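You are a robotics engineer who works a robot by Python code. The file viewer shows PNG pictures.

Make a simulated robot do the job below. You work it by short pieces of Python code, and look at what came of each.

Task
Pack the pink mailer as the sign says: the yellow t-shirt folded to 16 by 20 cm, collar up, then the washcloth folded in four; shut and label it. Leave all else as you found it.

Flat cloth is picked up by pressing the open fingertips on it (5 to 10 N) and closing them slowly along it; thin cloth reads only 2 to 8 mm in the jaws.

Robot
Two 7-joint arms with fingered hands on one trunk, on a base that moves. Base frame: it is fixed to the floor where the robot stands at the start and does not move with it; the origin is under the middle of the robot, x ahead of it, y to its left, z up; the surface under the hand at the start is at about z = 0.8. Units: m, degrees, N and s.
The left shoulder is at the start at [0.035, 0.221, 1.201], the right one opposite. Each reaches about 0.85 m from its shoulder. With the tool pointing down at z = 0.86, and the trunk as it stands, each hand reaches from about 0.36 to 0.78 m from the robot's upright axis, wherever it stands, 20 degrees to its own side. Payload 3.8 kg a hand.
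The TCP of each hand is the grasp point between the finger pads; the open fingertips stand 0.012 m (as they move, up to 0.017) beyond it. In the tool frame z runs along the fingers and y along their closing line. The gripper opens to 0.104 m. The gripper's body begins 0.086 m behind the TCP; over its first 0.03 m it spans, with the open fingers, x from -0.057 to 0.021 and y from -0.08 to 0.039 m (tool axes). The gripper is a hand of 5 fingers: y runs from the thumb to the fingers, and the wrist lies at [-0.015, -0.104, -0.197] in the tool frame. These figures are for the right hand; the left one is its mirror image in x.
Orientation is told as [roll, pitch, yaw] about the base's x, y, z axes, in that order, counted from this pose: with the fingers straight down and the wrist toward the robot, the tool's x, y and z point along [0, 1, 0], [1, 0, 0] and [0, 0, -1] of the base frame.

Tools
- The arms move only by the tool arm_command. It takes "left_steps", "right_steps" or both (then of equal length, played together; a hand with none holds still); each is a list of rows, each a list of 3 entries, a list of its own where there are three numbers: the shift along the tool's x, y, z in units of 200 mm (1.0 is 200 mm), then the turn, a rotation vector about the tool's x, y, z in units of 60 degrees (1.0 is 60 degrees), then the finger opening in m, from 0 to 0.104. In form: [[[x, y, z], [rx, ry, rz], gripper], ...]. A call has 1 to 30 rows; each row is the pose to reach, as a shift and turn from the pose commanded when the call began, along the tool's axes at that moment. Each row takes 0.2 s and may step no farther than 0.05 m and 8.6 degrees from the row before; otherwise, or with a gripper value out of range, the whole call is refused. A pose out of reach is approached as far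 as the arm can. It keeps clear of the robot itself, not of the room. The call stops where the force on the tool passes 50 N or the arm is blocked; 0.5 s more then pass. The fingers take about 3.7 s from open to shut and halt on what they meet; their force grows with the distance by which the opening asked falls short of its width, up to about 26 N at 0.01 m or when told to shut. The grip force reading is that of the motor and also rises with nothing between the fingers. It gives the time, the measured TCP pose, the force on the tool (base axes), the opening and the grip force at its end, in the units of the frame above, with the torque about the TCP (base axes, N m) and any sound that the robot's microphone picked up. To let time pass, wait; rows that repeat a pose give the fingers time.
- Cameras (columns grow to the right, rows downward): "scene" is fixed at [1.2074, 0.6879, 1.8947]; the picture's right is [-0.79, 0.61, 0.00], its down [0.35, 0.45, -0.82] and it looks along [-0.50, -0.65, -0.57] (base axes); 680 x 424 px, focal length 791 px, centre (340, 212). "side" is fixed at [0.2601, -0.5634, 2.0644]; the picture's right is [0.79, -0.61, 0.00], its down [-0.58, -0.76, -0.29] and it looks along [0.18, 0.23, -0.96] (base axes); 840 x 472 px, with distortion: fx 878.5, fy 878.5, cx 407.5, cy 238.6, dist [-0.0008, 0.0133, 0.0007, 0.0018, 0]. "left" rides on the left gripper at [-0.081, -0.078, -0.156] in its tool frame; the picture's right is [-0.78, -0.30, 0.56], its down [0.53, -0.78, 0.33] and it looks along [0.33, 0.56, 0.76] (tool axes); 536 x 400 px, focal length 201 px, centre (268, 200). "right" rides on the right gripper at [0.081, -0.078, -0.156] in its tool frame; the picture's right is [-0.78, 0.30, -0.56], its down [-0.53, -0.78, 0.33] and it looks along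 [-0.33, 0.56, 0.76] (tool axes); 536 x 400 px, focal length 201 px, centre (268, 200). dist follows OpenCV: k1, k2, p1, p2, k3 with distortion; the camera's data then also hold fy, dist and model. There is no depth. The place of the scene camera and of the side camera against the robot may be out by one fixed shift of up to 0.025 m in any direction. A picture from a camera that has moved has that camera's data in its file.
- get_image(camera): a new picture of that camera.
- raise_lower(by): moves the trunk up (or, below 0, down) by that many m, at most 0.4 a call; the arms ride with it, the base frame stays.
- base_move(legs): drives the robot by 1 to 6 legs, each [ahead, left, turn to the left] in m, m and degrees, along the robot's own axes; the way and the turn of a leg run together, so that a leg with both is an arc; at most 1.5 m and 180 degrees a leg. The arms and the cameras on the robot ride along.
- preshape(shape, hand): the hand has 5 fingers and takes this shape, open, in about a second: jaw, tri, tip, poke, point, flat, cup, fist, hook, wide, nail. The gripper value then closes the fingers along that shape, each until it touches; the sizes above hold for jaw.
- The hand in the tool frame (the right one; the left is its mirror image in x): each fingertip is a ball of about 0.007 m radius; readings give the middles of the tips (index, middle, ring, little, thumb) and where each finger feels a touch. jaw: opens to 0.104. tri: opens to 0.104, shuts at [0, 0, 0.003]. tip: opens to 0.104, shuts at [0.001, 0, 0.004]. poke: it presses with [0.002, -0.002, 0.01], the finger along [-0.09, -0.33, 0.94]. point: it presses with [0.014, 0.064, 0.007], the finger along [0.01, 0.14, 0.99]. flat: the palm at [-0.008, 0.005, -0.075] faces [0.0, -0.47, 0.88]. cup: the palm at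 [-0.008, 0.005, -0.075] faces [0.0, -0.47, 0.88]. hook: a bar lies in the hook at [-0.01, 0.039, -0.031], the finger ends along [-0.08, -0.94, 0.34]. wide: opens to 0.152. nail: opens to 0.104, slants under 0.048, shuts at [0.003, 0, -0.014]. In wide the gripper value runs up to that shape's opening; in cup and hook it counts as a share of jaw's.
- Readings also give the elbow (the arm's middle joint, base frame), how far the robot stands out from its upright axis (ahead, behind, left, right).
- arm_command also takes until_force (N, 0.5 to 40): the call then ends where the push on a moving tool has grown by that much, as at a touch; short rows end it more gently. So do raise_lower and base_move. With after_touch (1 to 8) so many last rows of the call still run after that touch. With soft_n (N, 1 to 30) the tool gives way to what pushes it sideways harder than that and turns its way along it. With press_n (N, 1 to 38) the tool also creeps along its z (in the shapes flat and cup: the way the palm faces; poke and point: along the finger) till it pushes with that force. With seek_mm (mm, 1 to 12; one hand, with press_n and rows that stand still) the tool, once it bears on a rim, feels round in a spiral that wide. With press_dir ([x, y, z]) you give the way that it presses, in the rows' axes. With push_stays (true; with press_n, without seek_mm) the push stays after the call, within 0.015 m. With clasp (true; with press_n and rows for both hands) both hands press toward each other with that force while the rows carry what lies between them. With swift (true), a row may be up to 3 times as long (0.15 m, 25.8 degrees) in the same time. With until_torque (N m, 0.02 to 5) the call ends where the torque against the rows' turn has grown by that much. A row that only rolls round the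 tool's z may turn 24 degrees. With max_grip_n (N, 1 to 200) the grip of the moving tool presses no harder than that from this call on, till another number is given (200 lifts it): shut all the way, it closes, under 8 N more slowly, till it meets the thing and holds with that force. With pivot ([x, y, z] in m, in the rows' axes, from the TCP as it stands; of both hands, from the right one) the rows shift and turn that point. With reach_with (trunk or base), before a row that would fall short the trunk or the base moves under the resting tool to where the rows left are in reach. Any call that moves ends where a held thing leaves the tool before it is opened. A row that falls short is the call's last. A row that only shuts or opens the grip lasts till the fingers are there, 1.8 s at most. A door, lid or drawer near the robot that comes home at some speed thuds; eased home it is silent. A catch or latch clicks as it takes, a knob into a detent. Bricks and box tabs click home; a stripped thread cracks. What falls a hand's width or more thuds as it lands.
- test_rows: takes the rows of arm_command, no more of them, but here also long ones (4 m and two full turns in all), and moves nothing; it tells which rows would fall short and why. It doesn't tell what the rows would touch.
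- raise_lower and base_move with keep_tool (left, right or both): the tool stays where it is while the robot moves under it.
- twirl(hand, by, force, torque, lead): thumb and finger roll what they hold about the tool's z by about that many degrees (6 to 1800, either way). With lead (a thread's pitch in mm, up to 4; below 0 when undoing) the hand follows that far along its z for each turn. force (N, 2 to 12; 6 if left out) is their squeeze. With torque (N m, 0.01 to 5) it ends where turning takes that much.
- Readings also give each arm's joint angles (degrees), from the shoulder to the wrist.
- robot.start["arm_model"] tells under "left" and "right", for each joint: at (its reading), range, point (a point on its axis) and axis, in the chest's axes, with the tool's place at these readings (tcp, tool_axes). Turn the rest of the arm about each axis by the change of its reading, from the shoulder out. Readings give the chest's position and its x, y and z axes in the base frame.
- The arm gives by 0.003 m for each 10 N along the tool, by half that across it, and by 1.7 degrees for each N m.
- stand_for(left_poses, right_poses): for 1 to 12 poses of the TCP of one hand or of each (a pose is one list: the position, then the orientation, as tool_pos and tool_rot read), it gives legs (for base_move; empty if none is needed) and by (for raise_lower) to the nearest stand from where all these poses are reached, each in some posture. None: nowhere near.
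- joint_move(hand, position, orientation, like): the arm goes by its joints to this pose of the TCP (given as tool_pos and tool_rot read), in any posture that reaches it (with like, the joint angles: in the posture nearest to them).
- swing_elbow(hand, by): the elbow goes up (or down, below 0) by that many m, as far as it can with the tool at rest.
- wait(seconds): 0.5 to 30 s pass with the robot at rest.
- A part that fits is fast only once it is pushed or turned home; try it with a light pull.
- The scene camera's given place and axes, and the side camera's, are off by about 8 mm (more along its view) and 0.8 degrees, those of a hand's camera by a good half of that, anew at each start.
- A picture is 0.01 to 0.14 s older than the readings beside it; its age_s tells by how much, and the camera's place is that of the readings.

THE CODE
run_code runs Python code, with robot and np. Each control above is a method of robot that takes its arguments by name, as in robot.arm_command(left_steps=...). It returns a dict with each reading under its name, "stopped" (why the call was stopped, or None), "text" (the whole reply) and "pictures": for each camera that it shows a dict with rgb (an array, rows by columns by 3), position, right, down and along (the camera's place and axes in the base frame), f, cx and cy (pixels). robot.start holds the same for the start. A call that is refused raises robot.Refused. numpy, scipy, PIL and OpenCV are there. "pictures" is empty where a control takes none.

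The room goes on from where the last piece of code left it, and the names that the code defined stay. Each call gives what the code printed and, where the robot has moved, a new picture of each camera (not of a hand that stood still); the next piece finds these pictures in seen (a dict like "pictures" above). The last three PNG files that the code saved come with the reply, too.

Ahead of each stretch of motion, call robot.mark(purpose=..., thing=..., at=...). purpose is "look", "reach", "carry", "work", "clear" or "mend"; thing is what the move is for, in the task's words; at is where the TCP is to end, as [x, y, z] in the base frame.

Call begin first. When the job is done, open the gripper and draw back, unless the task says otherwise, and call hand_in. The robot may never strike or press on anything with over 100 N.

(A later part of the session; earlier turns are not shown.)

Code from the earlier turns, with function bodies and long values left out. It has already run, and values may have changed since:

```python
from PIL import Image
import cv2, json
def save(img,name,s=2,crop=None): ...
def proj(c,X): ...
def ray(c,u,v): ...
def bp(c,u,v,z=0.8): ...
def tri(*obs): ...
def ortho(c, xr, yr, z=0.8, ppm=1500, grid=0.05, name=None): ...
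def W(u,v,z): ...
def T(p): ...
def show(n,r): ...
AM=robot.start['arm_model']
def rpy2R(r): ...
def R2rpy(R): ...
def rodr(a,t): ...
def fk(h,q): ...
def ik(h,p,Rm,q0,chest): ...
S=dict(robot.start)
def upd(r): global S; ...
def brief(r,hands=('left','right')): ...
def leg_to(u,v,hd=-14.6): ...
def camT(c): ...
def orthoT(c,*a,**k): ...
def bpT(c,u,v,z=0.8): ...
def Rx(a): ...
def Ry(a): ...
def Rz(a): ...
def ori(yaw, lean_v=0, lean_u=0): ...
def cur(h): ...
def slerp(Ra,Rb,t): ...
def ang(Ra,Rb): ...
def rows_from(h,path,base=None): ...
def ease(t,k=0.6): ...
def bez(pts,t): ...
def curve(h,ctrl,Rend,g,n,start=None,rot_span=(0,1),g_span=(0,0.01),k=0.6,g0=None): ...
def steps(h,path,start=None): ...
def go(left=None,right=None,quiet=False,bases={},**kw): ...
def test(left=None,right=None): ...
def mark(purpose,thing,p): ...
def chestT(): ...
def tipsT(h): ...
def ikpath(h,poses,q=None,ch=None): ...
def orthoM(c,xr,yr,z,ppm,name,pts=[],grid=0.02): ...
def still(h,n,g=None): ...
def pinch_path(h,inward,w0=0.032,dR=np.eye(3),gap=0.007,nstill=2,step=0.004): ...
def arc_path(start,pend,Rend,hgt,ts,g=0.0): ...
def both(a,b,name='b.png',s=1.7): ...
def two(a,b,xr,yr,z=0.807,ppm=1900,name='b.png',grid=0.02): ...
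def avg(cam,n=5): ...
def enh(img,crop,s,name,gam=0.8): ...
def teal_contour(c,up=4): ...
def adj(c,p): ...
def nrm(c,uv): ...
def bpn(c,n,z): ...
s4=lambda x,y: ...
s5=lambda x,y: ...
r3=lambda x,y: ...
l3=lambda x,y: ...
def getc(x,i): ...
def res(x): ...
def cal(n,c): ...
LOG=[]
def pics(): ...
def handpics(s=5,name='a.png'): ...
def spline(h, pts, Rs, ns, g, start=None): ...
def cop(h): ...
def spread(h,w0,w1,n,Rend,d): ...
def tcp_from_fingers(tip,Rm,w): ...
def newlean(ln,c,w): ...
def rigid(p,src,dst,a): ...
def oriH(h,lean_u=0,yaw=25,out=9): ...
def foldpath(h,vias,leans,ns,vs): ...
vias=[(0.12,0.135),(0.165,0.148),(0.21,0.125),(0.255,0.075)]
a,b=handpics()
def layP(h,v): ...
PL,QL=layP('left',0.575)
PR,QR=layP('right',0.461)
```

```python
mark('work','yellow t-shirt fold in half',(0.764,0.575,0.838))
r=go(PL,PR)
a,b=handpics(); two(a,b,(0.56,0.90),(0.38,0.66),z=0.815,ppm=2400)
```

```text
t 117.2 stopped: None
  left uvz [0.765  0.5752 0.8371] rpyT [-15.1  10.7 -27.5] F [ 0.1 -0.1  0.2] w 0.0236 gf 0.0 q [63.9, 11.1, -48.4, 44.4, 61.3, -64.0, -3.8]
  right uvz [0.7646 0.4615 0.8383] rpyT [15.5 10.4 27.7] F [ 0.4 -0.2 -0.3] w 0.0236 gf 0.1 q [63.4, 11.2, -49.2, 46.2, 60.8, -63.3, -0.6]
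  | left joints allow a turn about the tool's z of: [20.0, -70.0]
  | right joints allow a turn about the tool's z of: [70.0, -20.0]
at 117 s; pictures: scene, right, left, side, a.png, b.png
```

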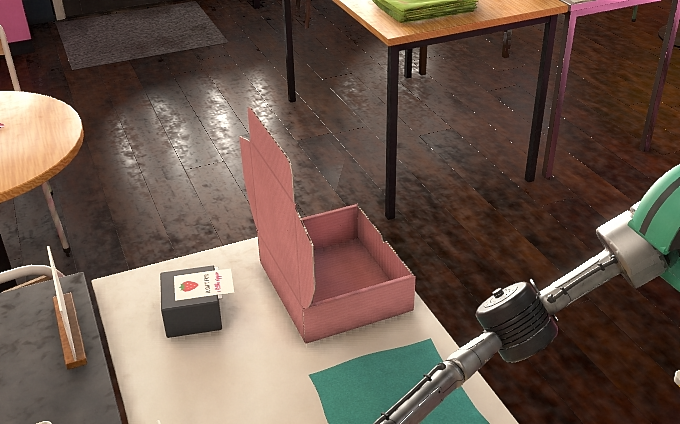

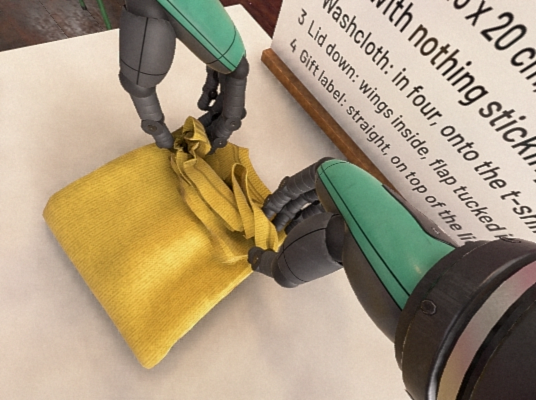

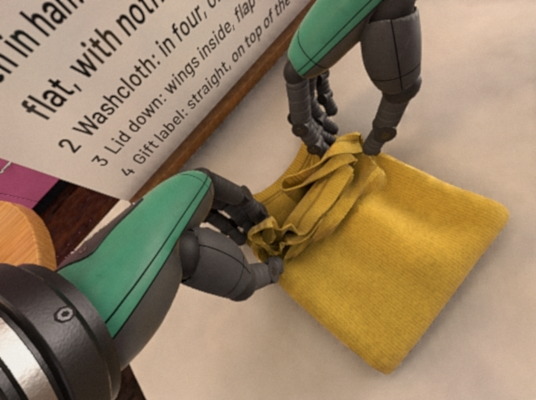

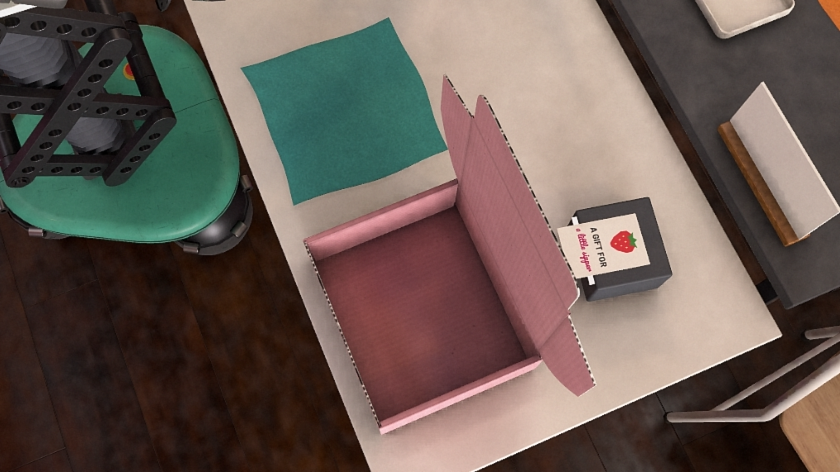

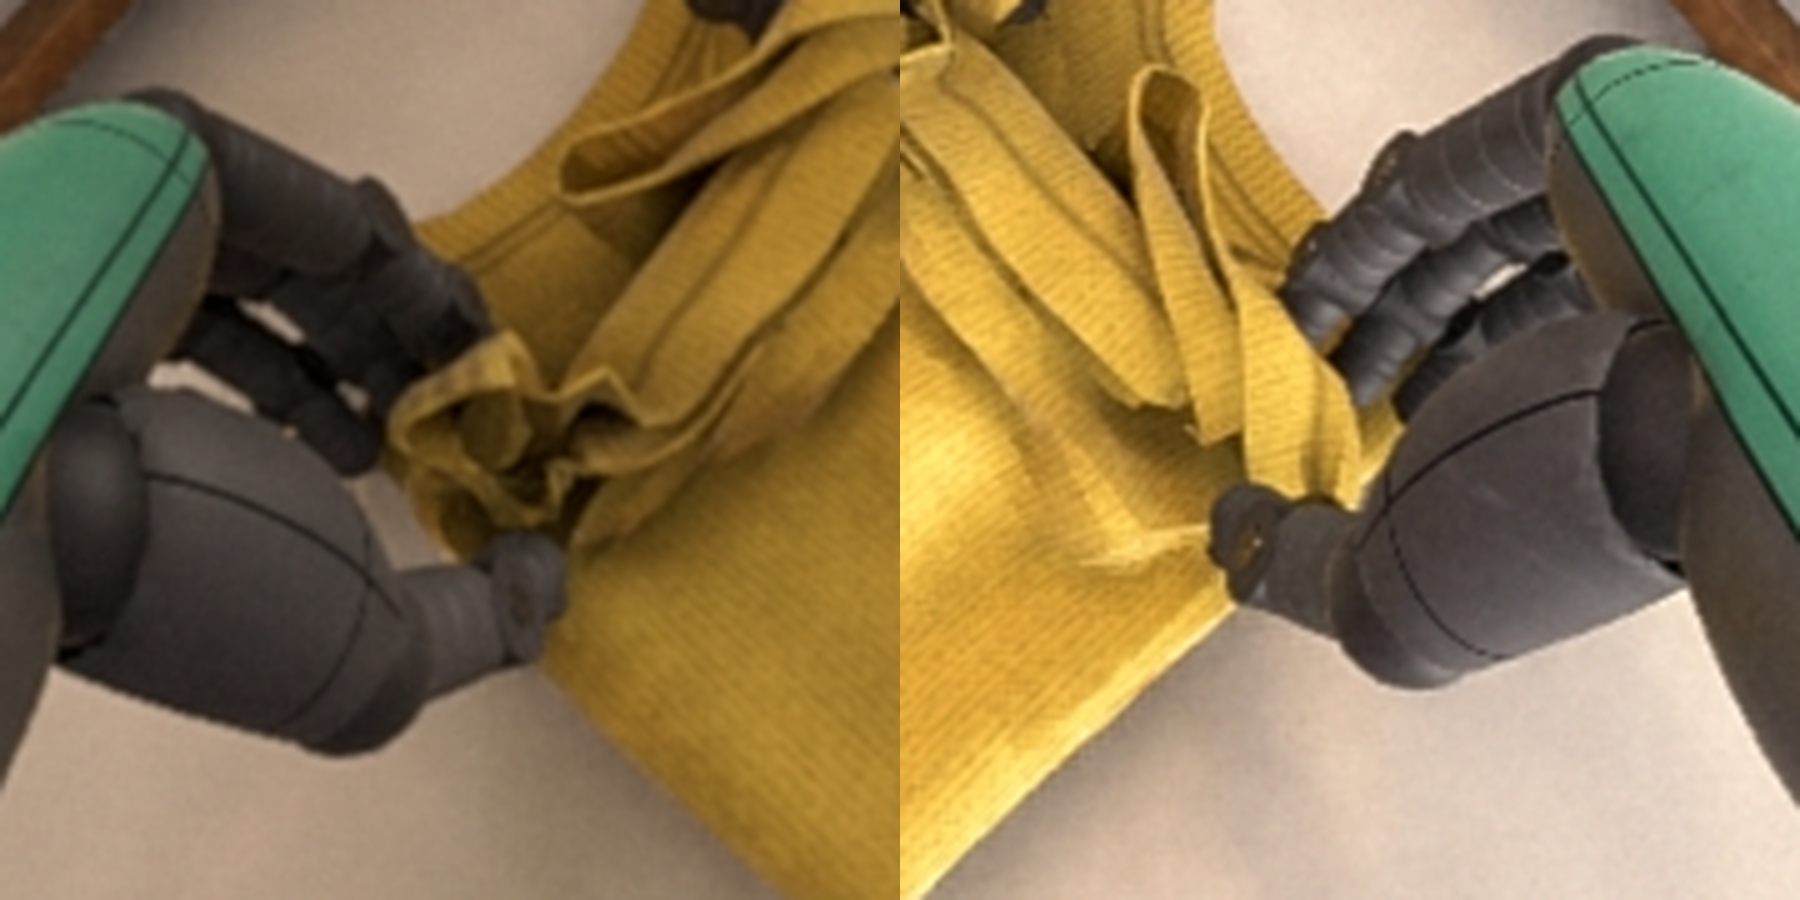

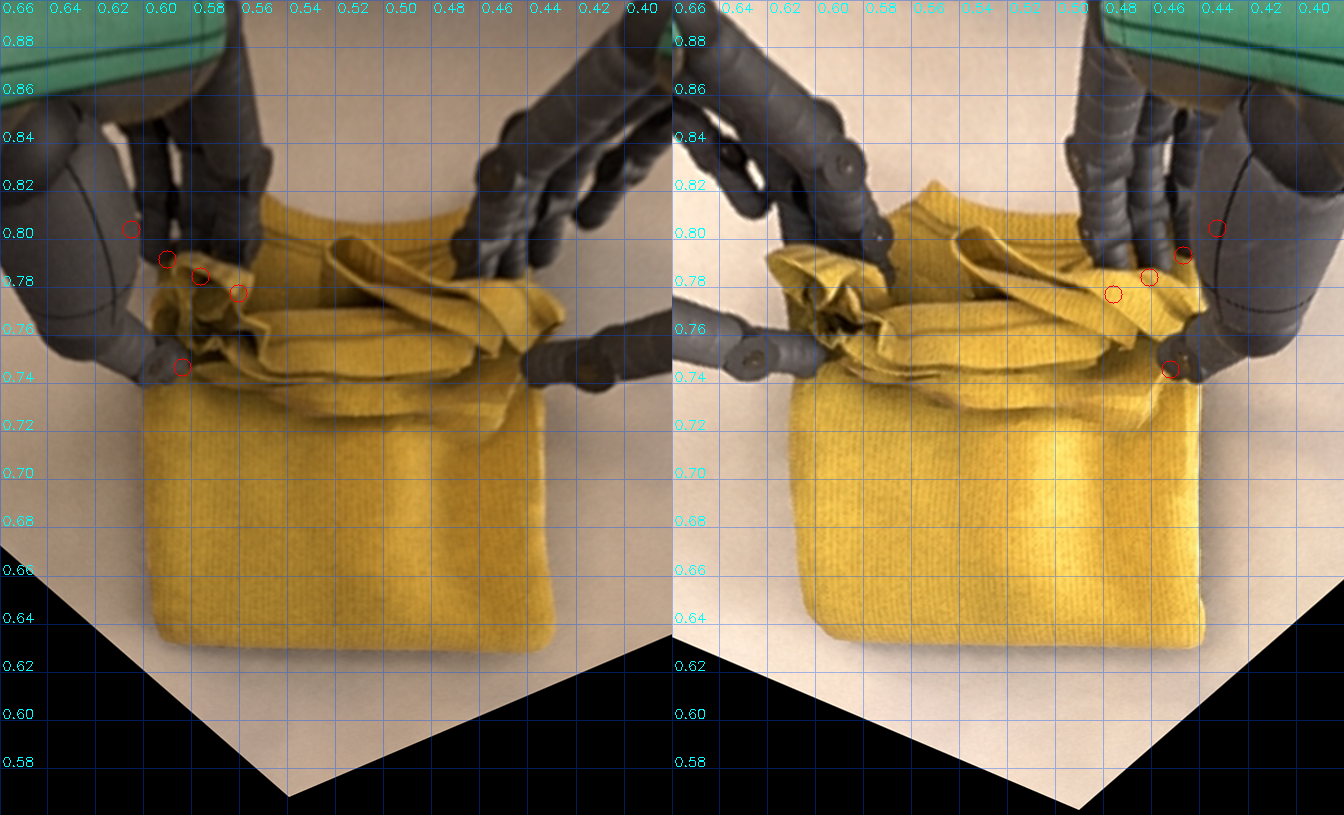

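```python
print(T(a['position']),T(b['position']))
def triM(pa,pb,z,a=None,b=None):
    a=a or LOG[-1][1];b=b or LOG[-1][2]
    ua=proj(a,W(pa[0],pa[1],z));ub=proj(b,W(pb[0],pb[1],z))
    X,e=tri((a,*ua),(b,*ub));return T(X).round(4),e
for nm,pa,pb in [('front hem right corner',(0.7215,0.4525),(0.722,0.465)),('flap tip',(0.798,0.520),(0.803,0.540)),('back layer right',(0.746,0.468),(0.748,0.485)),('kink',(0.769,0.5495),(0.767,0.570)),('collar pt',(0.82,0.551),(0.824,0.550)),('fold R',(0.635,0.430),(0.635,0.439)),('fold L',(0.636,0.594),(0.640,0.601))]:
    print(nm,triM(pa,pb,0.815))
def stereo(a,b,ur,vr,zs,ppm=1500,win=11):
    best=None
    for z in zs:
        A=cv2.cvtColor(orthoT(a,ur,vr,z=z,ppm=ppm,grid=None),cv2.COLOR_RGB2GRAY).astype(np.float32)
        B=cv2.cvtColor(orthoT(b,ur,vr,z=z,ppm=ppm,grid=None),cv2.COLOR_RGB2GRAY).astype(np.float32)
        A=np.log(A+10);B=np.log(B+10);f=lambda x:cv2.GaussianBlur(x,(0,0),win)
        A=A-f(A);B=B-f(B);A=cv2.GaussianBlur(A,(0,0),1.2);B=cv2.GaussianBlur(B,(0,0),1.2)
        c=f(A*B)/np.sqrt(f(A*A)*f(B*B)+1e-9)
        if best is None: best=c;Z=np.full(c.shape,z)
        else: Z=np.where(c>best,z,Z);best=np.maximum(best,c)
    return Z,best
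```

```text
[0.7092 0.5592 1.0181] [0.7072 0.4707 1.0236]
front hem right corner (array([0.7201, 0.4657, 0.8401]), [0.0001, 0.0001])
flap tip (array([0.7834, 0.5271, 0.8531]), [0.0019, 0.0019])
back layer right (array([0.7408, 0.4827, 0.848 ]), [0.0008, 0.0008])
kink (array([0.7566, 0.5514, 0.8543]), [0.0008, 0.0008])
collar pt (array([0.8235, 0.5508, 0.8122]), [0.0018, 0.0018])
fold R (array([0.6416, 0.4418, 0.8336]), [0.0002, 0.0002])
fold L (array([0.6438, 0.5909, 0.832 ]), [0.0016, 0.0016])
at 117 s; pictures: none, as the robot has not moved
```

```python
def avgc(cam,n=6): return cal(cam,avg(cam,n))
def hmap(a,b,ur,vr,zs=np.arange(0.802,0.875,0.002),ppm=1500,win=10,name='c.png',zr=(0.80,0.86),sc=2):
    Z,c=stereo(a,b,ur,vr,zs,ppm,win)
    col=cv2.applyColorMap((np.clip((Z-zr[0])/(zr[1]-zr[0]),0,1)*255).astype(np.uint8),cv2.COLORMAP_JET)[...,::-1].copy()
    col[c<0.45]=40
    # true ortho
    H,Wd=Z.shape;us=ur[1]-(np.arange(H)+.5)/ppm;vs=vr[1]-(np.arange(Wd)+.5)/ppm
    im=np.hstack([orthoT(a,ur,vr,z=0.825,ppm=ppm,grid=0.02),col])
    Image.fromarray(im).resize((im.shape[1]*sc,im.shape[0]*sc)).save(name)
    f=lambda u,v:(Z[int((ur[1]-u)*ppm),int((vr[1]-v)*ppm)],c[int((ur[1]-u)*ppm),int((vr[1]-v)*ppm)])
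    return Z,c,f
a=avgc('left');b=avgc('right')
Z,c,f=hmap(a,b,(0.60,0.85),(0.41,0.63))
for u in np.arange(0.81,0.63,-0.015):
    print('%.3f'%u,' '.join('%3.0f%s'%((f(u,v)[0]-0.801)*1000,' ' if f(u,v)[1]>0.45 else '?') for v in np.arange(0.59,0.44,-0.015)))
```

```text
0.810  49?  49?  73?  71   71   63   73?   3?  33   55?
0.795  49?  49   35?  69   73   73   65   65    7   47?
0.780  73?  43   47   47   47   43   41   43   65   39?
0.765  55?  63?  47   49   45   43   41   39   63   39 
0.750  47?  51   53?  53?   5   45?  43   47   43   41 
0.735  65   51?  53?  53?  19   73?  53?  51   41   37 
0.720  31   33   25   21   31   57   49   27   37   35 
0.705  31   39   37   35   25   43   39   31   31   33 
0.690  31   37   37   35   23?  41   41   27   29   33 
0.675  31   37   37   37   37   41   39   31   33   35 
0.660  27   71   37   63   37   39   39   35   35   39 
0.645  69   53   31   35   55   57   49   39   29   35?
0.630  59   37   23   27   35   37   31   23   13    9
at 117 s; pictures: c.png
```

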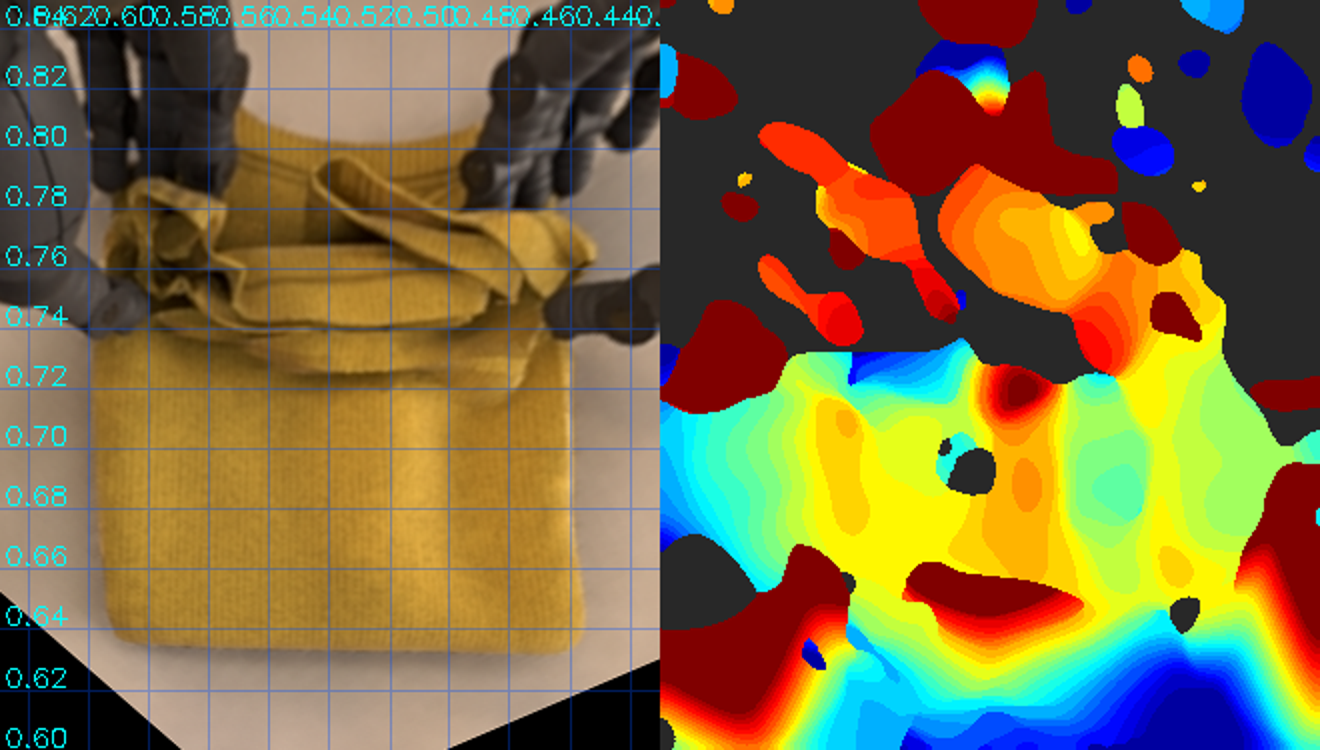

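```python
def tcp_from_thumb(tip,Rm,w): return np.asarray(tip)-Rm@np.array([0,-(w/2+0.0078),0.003])
TH={'left':np.array([0.672,0.581,0.818]),'right':np.array([0.672,0.452,0.818])}
def sweepP(h,z,w0=0.006,w1=0.102,n=17):
    out=[]
    for i in range(1,n+1):
        s=i/n;w=w0+(w1-w0)*s;Rm=oriH(h,-4+5*s,yaw=25-3*s,out=9+1*s)
        out.append((tcp_from_thumb([TH[h][0],TH[h][1],z],Rm,w),Rm,w))
    return out
AP={}
for h in('left','right'):
    Rm=oriH(h,-4);p=tcp_from_thumb(TH[h],Rm,0.006);p0=cur(h)[0]
    AP[h]=spline(h,[p0+[0.002,0,0.028],(0.725,p[1],0.882),(p[0]+0.003,p[1],0.866),(p[0],p[1],0.842)],[oriH(h,13),oriH(h,5),oriH(h,-3),Rm],[2,2,2,2],[0.024,0.015,0.006,0.006])
    print(p,steps(h,AP[h]))
test(AP['left']+sweepP('left',0.818),AP['right']+sweepP('right',0.818))
print(sweepP('left',0.818)[-1][0],sweepP('right',0.818)[-1][0])
```

```text
[0.6816 0.5771 0.8223] (np.float64(0.0254), np.float64(4.0))
[0.6816 0.4559 0.8223] (np.float64(0.0252), np.float64(4.0))
every row is in reach
left fingertips at the last pose, as now bent (base frame): [[0.855, 0.342, 0.823], [0.865, 0.355, 0.82], [0.875, 0.369, 0.821], [0.887, 0.382, 0.83], [0.827, 0.37, 0.821]]
right fingertips at the last pose, as now bent (base frame): [[0.84, 0.284, 0.822], [0.842, 0.267, 0.819], [0.845, 0.251, 0.82], [0.849, 0.233, 0.83], [0.802, 0.273, 0.82]]
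[0.7266 0.5597 0.8238] [0.7266 0.4733 0.8238]
at 117 s; pictures: scene, side
```

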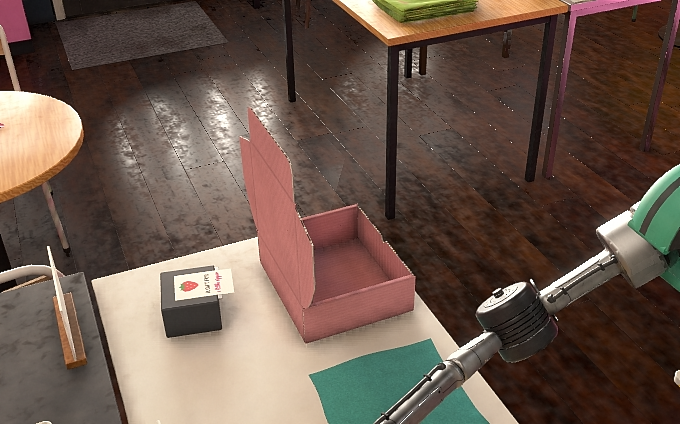

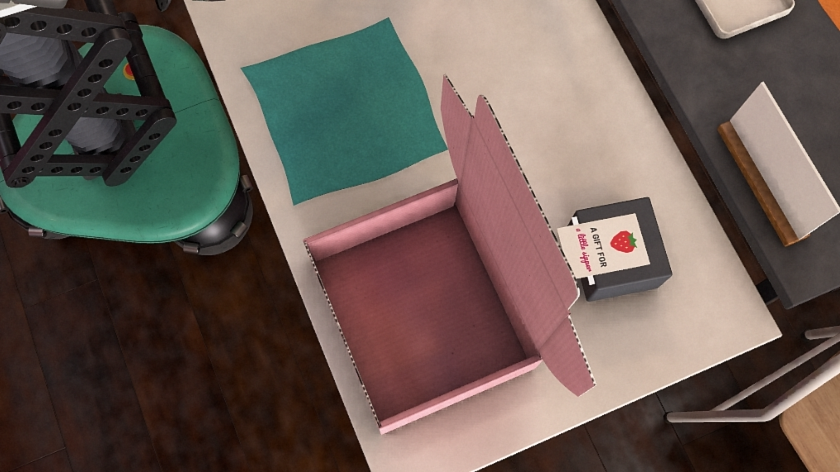

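```python
mark('reach','yellow t-shirt hem (smooth)',(0.6816,0.577,0.825))
r=go(AP['left'],AP['right'])
a,b=handpics(); two(a,b,(0.58,0.88),(0.38,0.66),z=0.825,ppm=2400)
```

```text
t 119.4 stopped: None
  left uvz [0.6815 0.5779 0.842 ] rpyT [ -6.5  -7.2 -24.3] F [-0.  -0.2  0.5] w 0.0049 gf 0.1 q [41.8, 34.7, -51.2, 96.4, 38.2, -52.1, 24.8]
  right uvz [0.681  0.4559 0.8422] rpyT [ 6.3 -7.  24.3] F [-0.2  0.1  0. ] w 0.0065 gf 0.1 q [42.4, 33.7, -52.5, 96.9, 35.3, -53.2, 28.6]
  | left joints allow a turn about the tool's z of: [110.0, -160.0]
  | right joints allow a turn about the tool's z of: [160.0, -120.0]
at 119 s; pictures: scene, right, left, side, a.png, b.png
```

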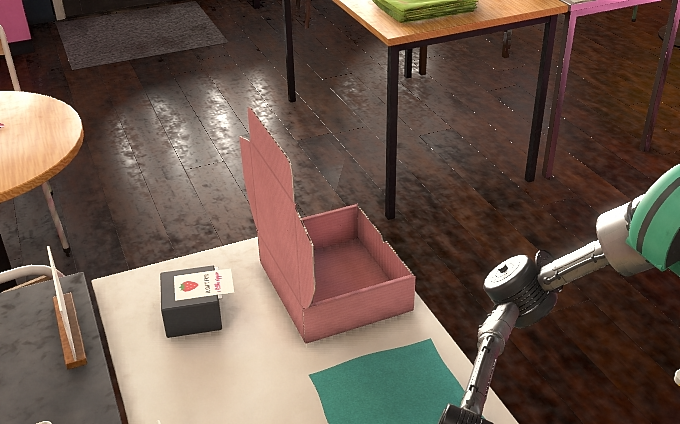

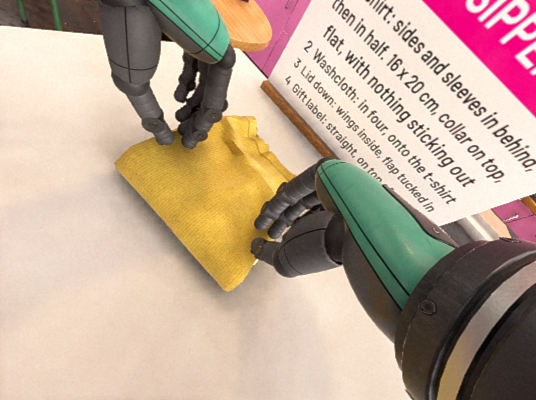

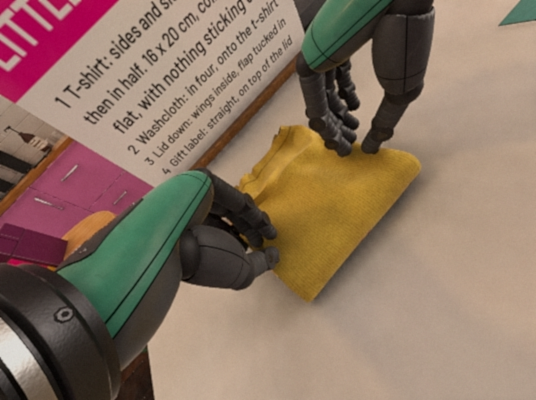

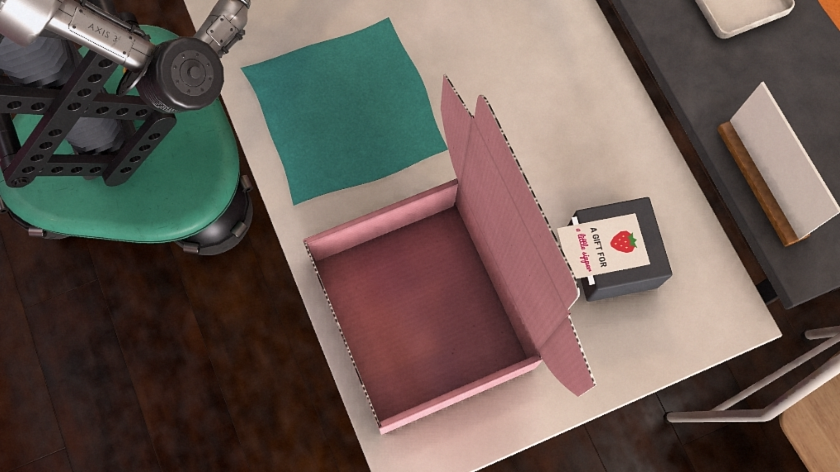

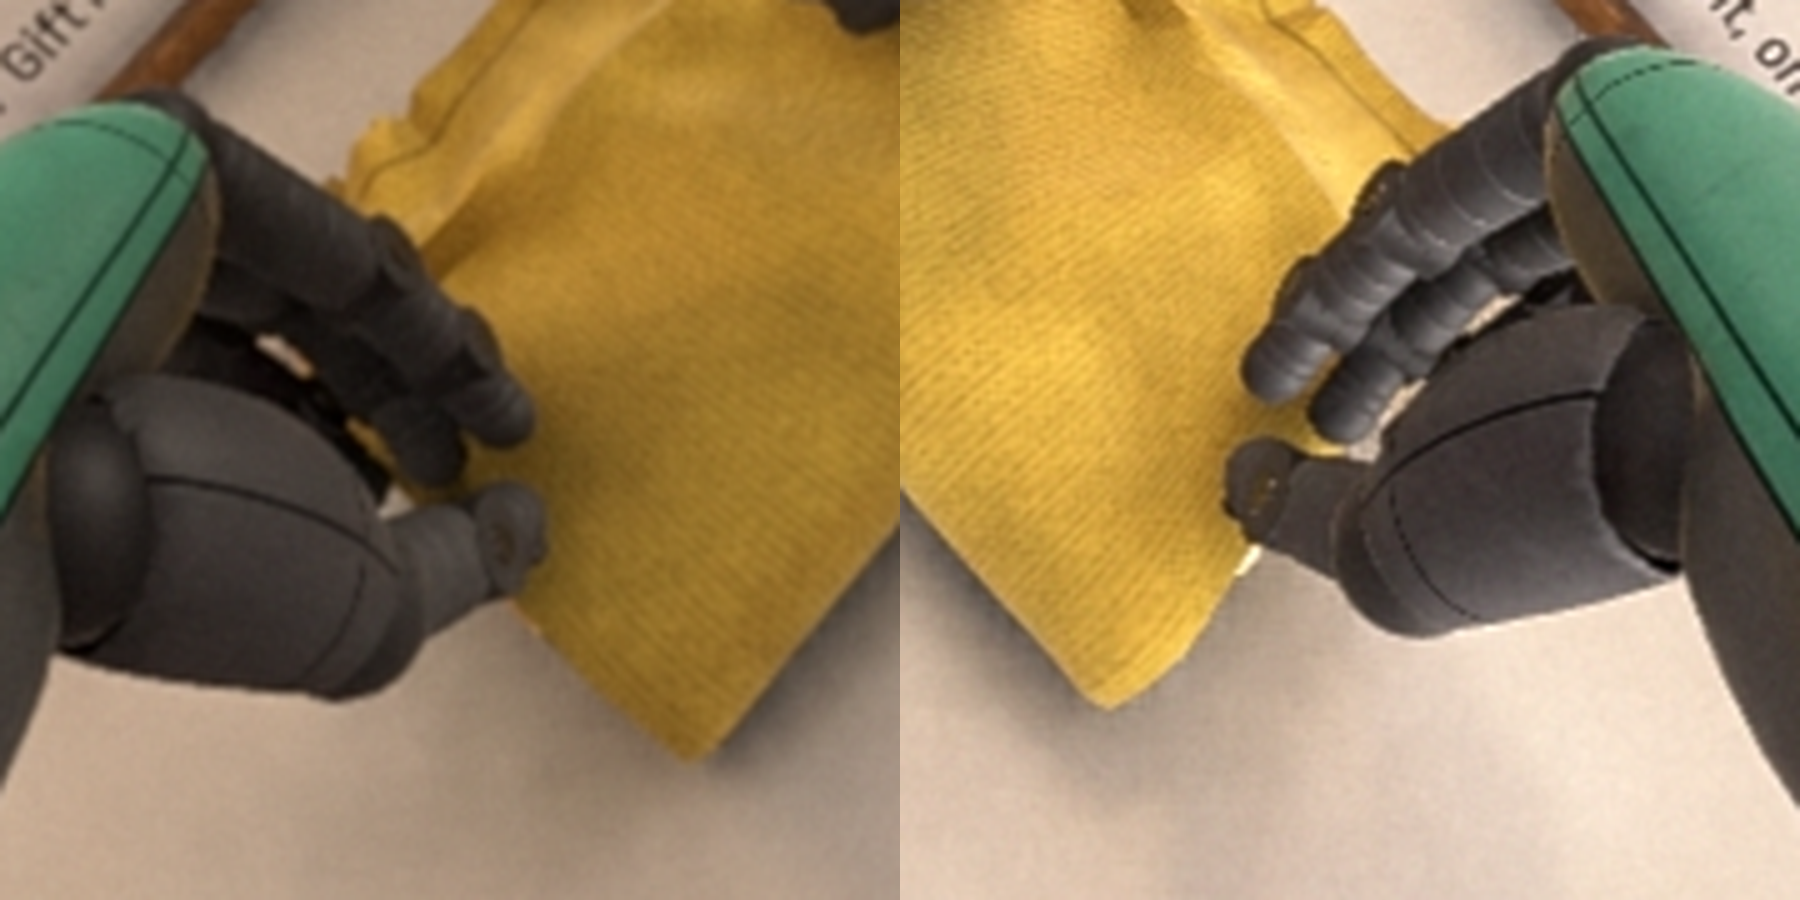

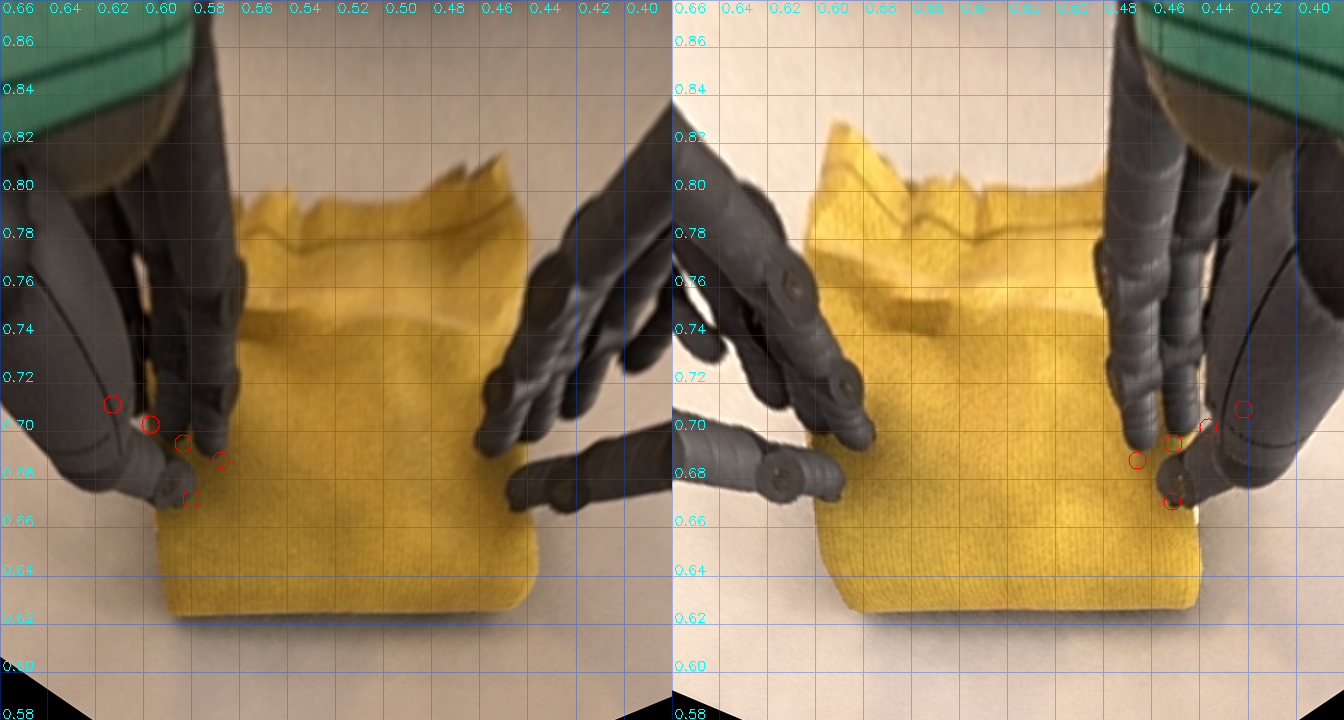

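```python
a=avgc('left');b=avgc('right');LOG.append((S['time'],a,b))
A=orthoT(a,(0.70,0.86),(0.42,0.62),z=0.825,ppm=4500,grid=0.02);B=orthoT(b,(0.70,0.86),(0.42,0.62),z=0.825,ppm=4500,grid=0.02)
Image.fromarray(np.hstack([A,B])).save('b.png')
Z,c,f=hmap(a,b,(0.60,0.85),(0.41,0.63))
for u in np.arange(0.81,0.62,-0.015):
    print('%.3f'%u,' '.join('%3.0f%s'%((f(u,v)[0]-0.801)*1000,' ' if f(u,v)[1]>0.45 else '?') for v in np.arange(0.59,0.44,-0.015)))
```

```text
0.810  33    7?  29?  57   57   55   29   45   47?  45?
0.795  69?  39?  53?  67   61   43   39   33   29?  37?
0.780  13    1?  55   73   73   53   49   73?  23?  43?
0.765  17   11   57?  25?  17   65   21   19?  31   15?
0.750  21?  21?   5?  37?  31   35   31   33   53   19?
0.735  51?  53?  19   21   37   45   41?   9   17   47?
0.720  65?  37?   1?  27   35   51   31?  13   19?  19 
0.705  61   67?   7?  33   39   45   39   15?   1?  21?
0.690  39   45   57   57   25   23?  73?  51   51   47?
0.675  25   43   41   57   57   29   25?  39   39   69 
0.660  31   39   35?  27?  73   35   39   23   35   35 
0.645  25   29   35   33   33    1   39   37   33   63 
0.630   5   11   31   45   43   33   45   37   29   13
at 119 s; pictures: b.png, c.png
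```

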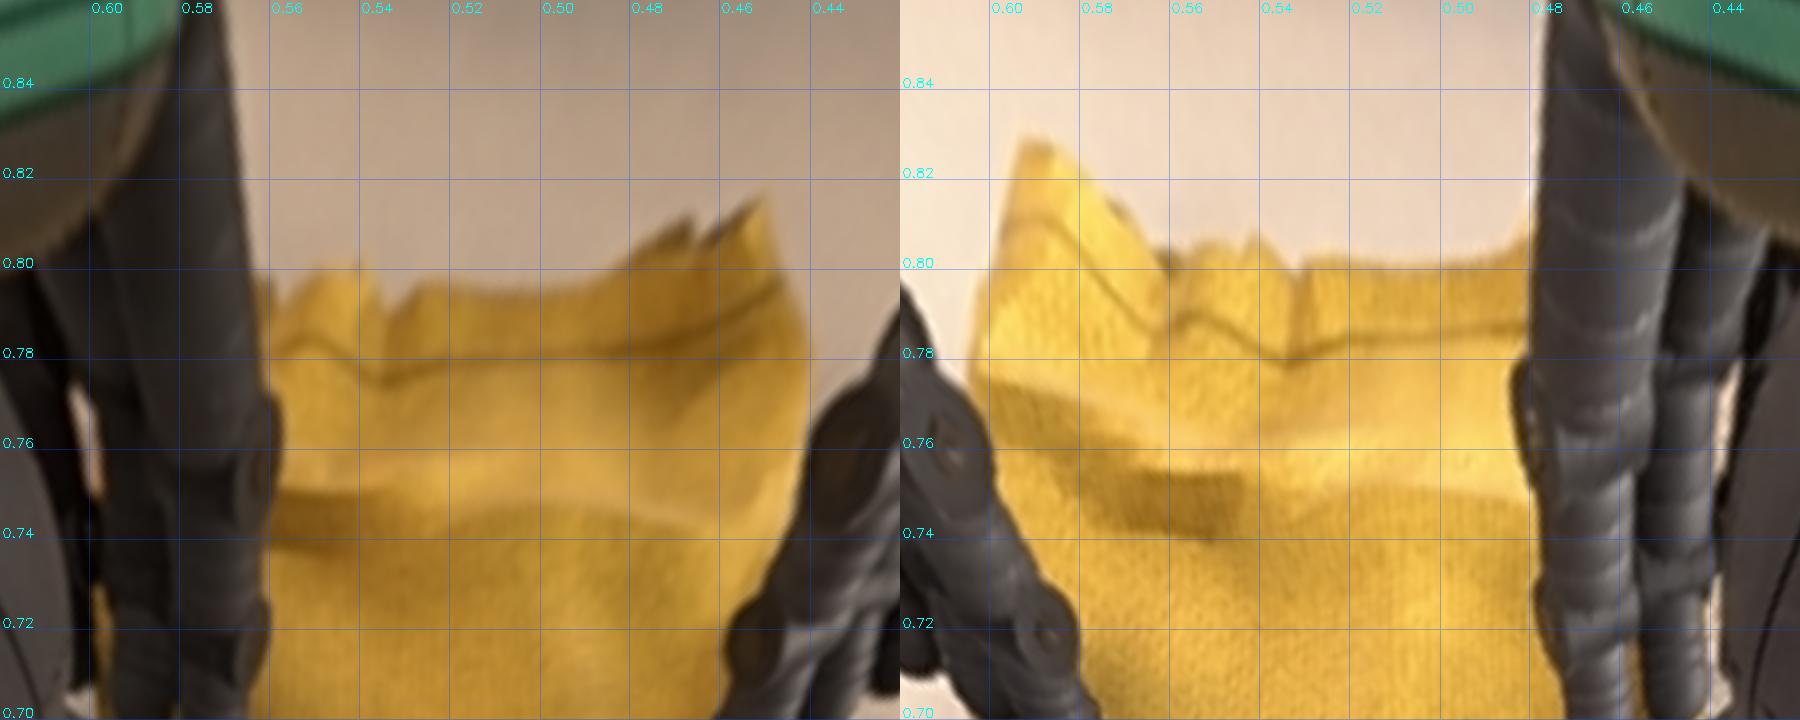

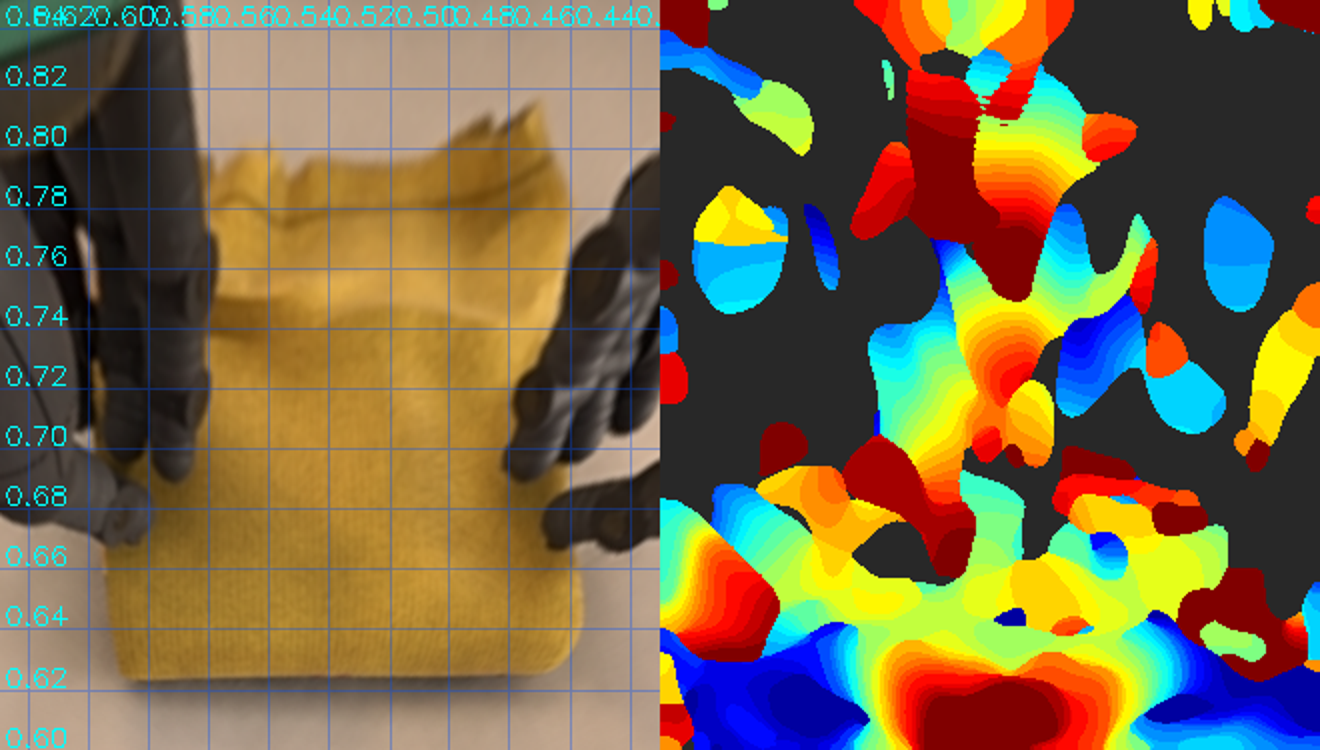

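```python
print(S['trunk travel left (down, up)'],AM['left']['range'])
def G(h,lean,yaw=13,out=12): return oriH(h,lean,yaw=yaw,out=out)
vc=0.5165
for half,yaw,out in[(0.05,13,12),(0.05,8,10),(0.045,0,0)]:
    print(half,yaw,out)
    L=[(np.array([0.63,vc+half,0.85]),G('left',-7,yaw,out),0.04)];R_=[(np.array([0.63,vc-half,0.85]),G('right',-7,yaw,out),0.04)]
    print('cam gap',(L[0][0]+L[0][1]@[-0.081,-0.078,-0.156]-R_[0][0]-R_[0][1]@[0.081,-0.078,-0.156]).round(3))
    test(L,R_)
Rm=G('right',-7);w=0.042
loc=np.array([[0.006,w/2+0.007,0.004],[-0.011,w/2+0.007,0.005],[-0.028,w/2+0.008,0.001],[-0.043,w/2+0.008,-0.014],[0,-w/2-0.008,0.003]])
print((loc@Rm.T).round(4))
cp,cR=chestT();print(cp)
ch2=(cp+np.array([-0.10-0.131,-0.228-0.507,0]),cR)
q=ikpath('left',[(np.array([0.63,vc+.05,0.82]),G('left',-7)),(np.array([0.65,vc+.05,0.93]),G('left',-10)),(np.array([0.60,vc+.05,1.08]),G('left',-25))])
ikpath('left',[(np.array([0.36,-0.178,1.08]),G('left',-25)),(np.array([0.38,-0.178,1.01]),G('left',-20)),(np.array([0.48,-0.178,0.96]),G('left',-15)),(np.array([0.55,-0.178,0.90]),G('left',-15)),(np.array([0.59,-0.178,0.85]),G('left',-15))],q,ch2)
```

```text
[-0.276, 0.181] [[-66.0, 170.0], [-23.0, 147.0], [-147.0, 147.0], [2.0, 144.0], [-164.0, 164.0], [-115.0, 115.0], [-172.0, 172.0]]
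0.05 13 12
cam gap [-0.    0.04  0.  ]
every row is in reach
left fingertips at the last pose, as now bent (base frame): [[0.758, 0.379, 0.85], [0.766, 0.393, 0.847], [0.774, 0.408, 0.848], [0.782, 0.424, 0.857], [0.743, 0.393, 0.846]]
right fingertips at the last pose, as now bent (base frame): [[0.738, 0.299, 0.849], [0.738, 0.282, 0.846], [0.738, 0.266, 0.846], [0.737, 0.248, 0.856], [0.717, 0.294, 0.845]]
0.05 8 10
cam gap [ 0.     0.013 -0.   ]
every row is in reach
left fingertips at the last pose, as now bent (base frame): [[0.759, 0.379, 0.849], [0.765, 0.395, 0.847], [0.772, 0.41, 0.848], [0.779, 0.426, 0.858], [0.743, 0.392, 0.846]]
right fingertips at the last pose, as now bent (base frame): [[0.739, 0.298, 0.848], [0.737, 0.281, 0.846], [0.735, 0.265, 0.846], [0.734, 0.248, 0.857], [0.717, 0.294, 0.845]]
0.045 0 0
cam gap [ 0.    -0.072 -0.   ]
every row is in reach
left fingertips at the last pose, as now bent (base frame): [[0.759, 0.376, 0.848], [0.763, 0.392, 0.848], [0.768, 0.407, 0.852], [0.772, 0.423, 0.864], [0.741, 0.387, 0.847]]
right fingertips at the last pose, as now bent (base frame): [[0.74, 0.301, 0.847], [0.736, 0.284, 0.847], [0.733, 0.268, 0.85], [0.729, 0.254, 0.863], [0.719, 0.3, 0.845]]
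[[ 0.0262  0.012   0.0017]
 [ 0.0301 -0.004  -0.0022]
 [ 0.0344 -0.021  -0.0012]
 [ 0.0359 -0.0385  0.0108]
 [-0.0277 -0.005  -0.0076]]
[0.1264 0.5058 1.2048]
left [0.63  0.566 0.82 ] err 0.000 0.0 q [ 28.  35. -48. 108.  17. -55.  47.] elbow [0.28 0.88 0.98] wrist [0.55 0.63 0.95]
left [0.65  0.566 0.93 ] err 0.000 0.0 q [ 37.  35. -44. 116.  24. -67.  46.] elbow [0.31 0.88 1.  ] wrist [0.56 0.63 1.06]
left [0.6   0.566 1.08 ] err 0.000 0.0 q [ 43.  36. -39. 138.  17. -84.  52.] elbow [0.33 0.89 1.02] wrist [0.48 0.62 1.18]
left [ 0.36  -0.178  1.08 ] err 0.000 0.0 q [ 43.  35. -41. 139.  15. -86.  53.] elbow [0.1  0.15 1.02] wrist [ 0.24 -0.12  1.18]
left [ 0.38  -0.178  1.01 ] err 0.000 0.0 q [ 38.  37. -43. 132.  14. -76.  52.] elbow [0.08 0.15 1.01] wrist [ 0.27 -0.12  1.12]
left [ 0.48  -0.178  0.96 ] err 0.000 0.0 q [ 45.  29. -45. 106.  22. -64.  43.] elbow [0.12 0.12 1.01] wrist [ 0.38 -0.12  1.08]
left [ 0.55  -0.178  0.9  ] err 0.000 0.0 q [ 48.  22. -47.  83.  23. -50.  37.] elbow [0.14 0.08 1.01] wrist [ 0.45 -0.12  1.02]
left [ 0.59  -0.178  0.85 ] err 0.000 0.0 q [ 52.  15. -49.  64.  24. -38.  32.] elbow [0.15 0.05 1.02] wrist [ 0.49 -0.12  0.97]
at 119 s; pictures: scene, side
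```

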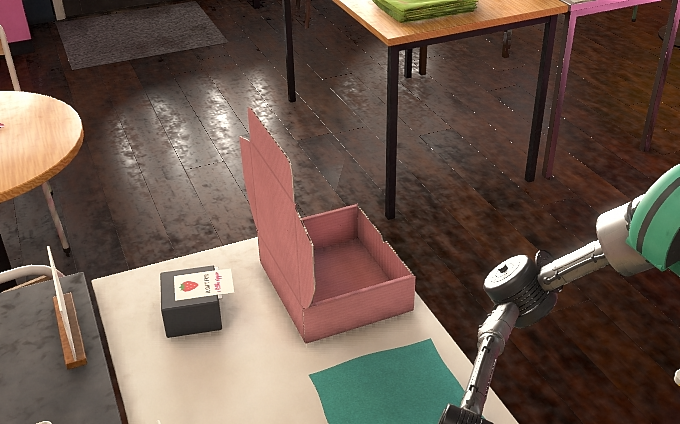

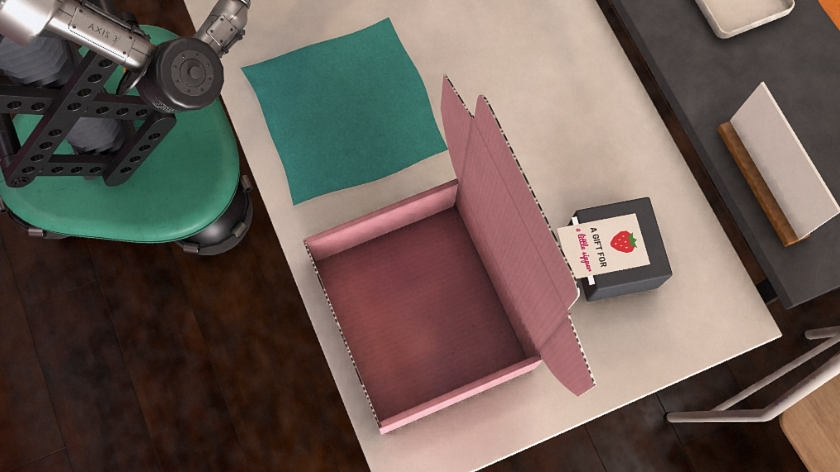

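```python
def G(h,lean,yaw=18,out=12): return oriH(h,lean,yaw=yaw,out=out)
half=0.052;sg={'left':1,'right':-1}
mark('reach','yellow t-shirt fold edge',(0.632,vc+half,0.816))
P={h:spline(h,[(0.655,vc+sg[h]*0.056,0.850),(0.632,vc+sg[h]*half,0.842),(0.632,vc+sg[h]*half,0.828)],[G(h,-5,21,11),G(h,-6),G(h,-6)],[3,3,2],[0.024,0.040,0.046]) for h in sg}
r=go(P['left'],P['right'],quiet=True)
D={h:[(np.array([0.632,vc+sg[h]*half,z]),G(h,-6),0.046) for z in(0.823,0.819,0.816,0.813,0.810)] for h in sg}
r=go(D['left'],D['right'],until_force=3)
for h in sg: print(cop(h));print(tipsT(h).round(4))
a,b=handpics(); two(a,b,(0.56,0.86),(0.38,0.66),z=0.815,ppm=2400)
```

```text
t 122.9 stopped: stopped in row 4 (left hand): the force on the tool changed by as much as was asked; the commanded pose now lies on the row's line, as far along as the tool got
  left uvz [0.6317 0.5687 0.8196] rpyT [ -9.6  -9.2 -16.7] F [-0.2 -0.4  1.7] w 0.0467 gf 0.1 q [31.0, 37.3, -49.9, 107.0, 23.2, -51.4, 41.2]
  right uvz [0.6319 0.4653 0.8195] rpyT [ 9.9 -9.4 16.9] F [0.1 0.1 1.5] w 0.0467 gf 0.1 q [31.7, 36.0, -51.5, 106.9, 20.5, -52.4, 44.5]
  | left joints allow a turn about the tool's z of: [190.0, -110.0]
  | right joints allow a turn about the tool's z of: [110.0, -200.0]
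  | stopped in row 4 (left hand): the force on the tool changed by as much as was asked; the commanded pose now lies on the row's line, as far along as the tool got
[0.0183 0.023 ]
[[0.6595 0.5533 0.8229]
 [0.6628 0.5704 0.818 ]
 [0.6691 0.585  0.8202]
 [0.675  0.6034 0.8289]
 [0.6026 0.5769 0.8118]]
[ 0.0149 -0.0306]
[[0.6579 0.4798 0.8216]
 [0.664  0.4662 0.8191]
 [0.6699 0.4494 0.82  ]
 [0.6759 0.432  0.8291]
 [0.6029 0.4573 0.8116]]
at 123 s; pictures: scene, right, left, side, a.png, b.png
```

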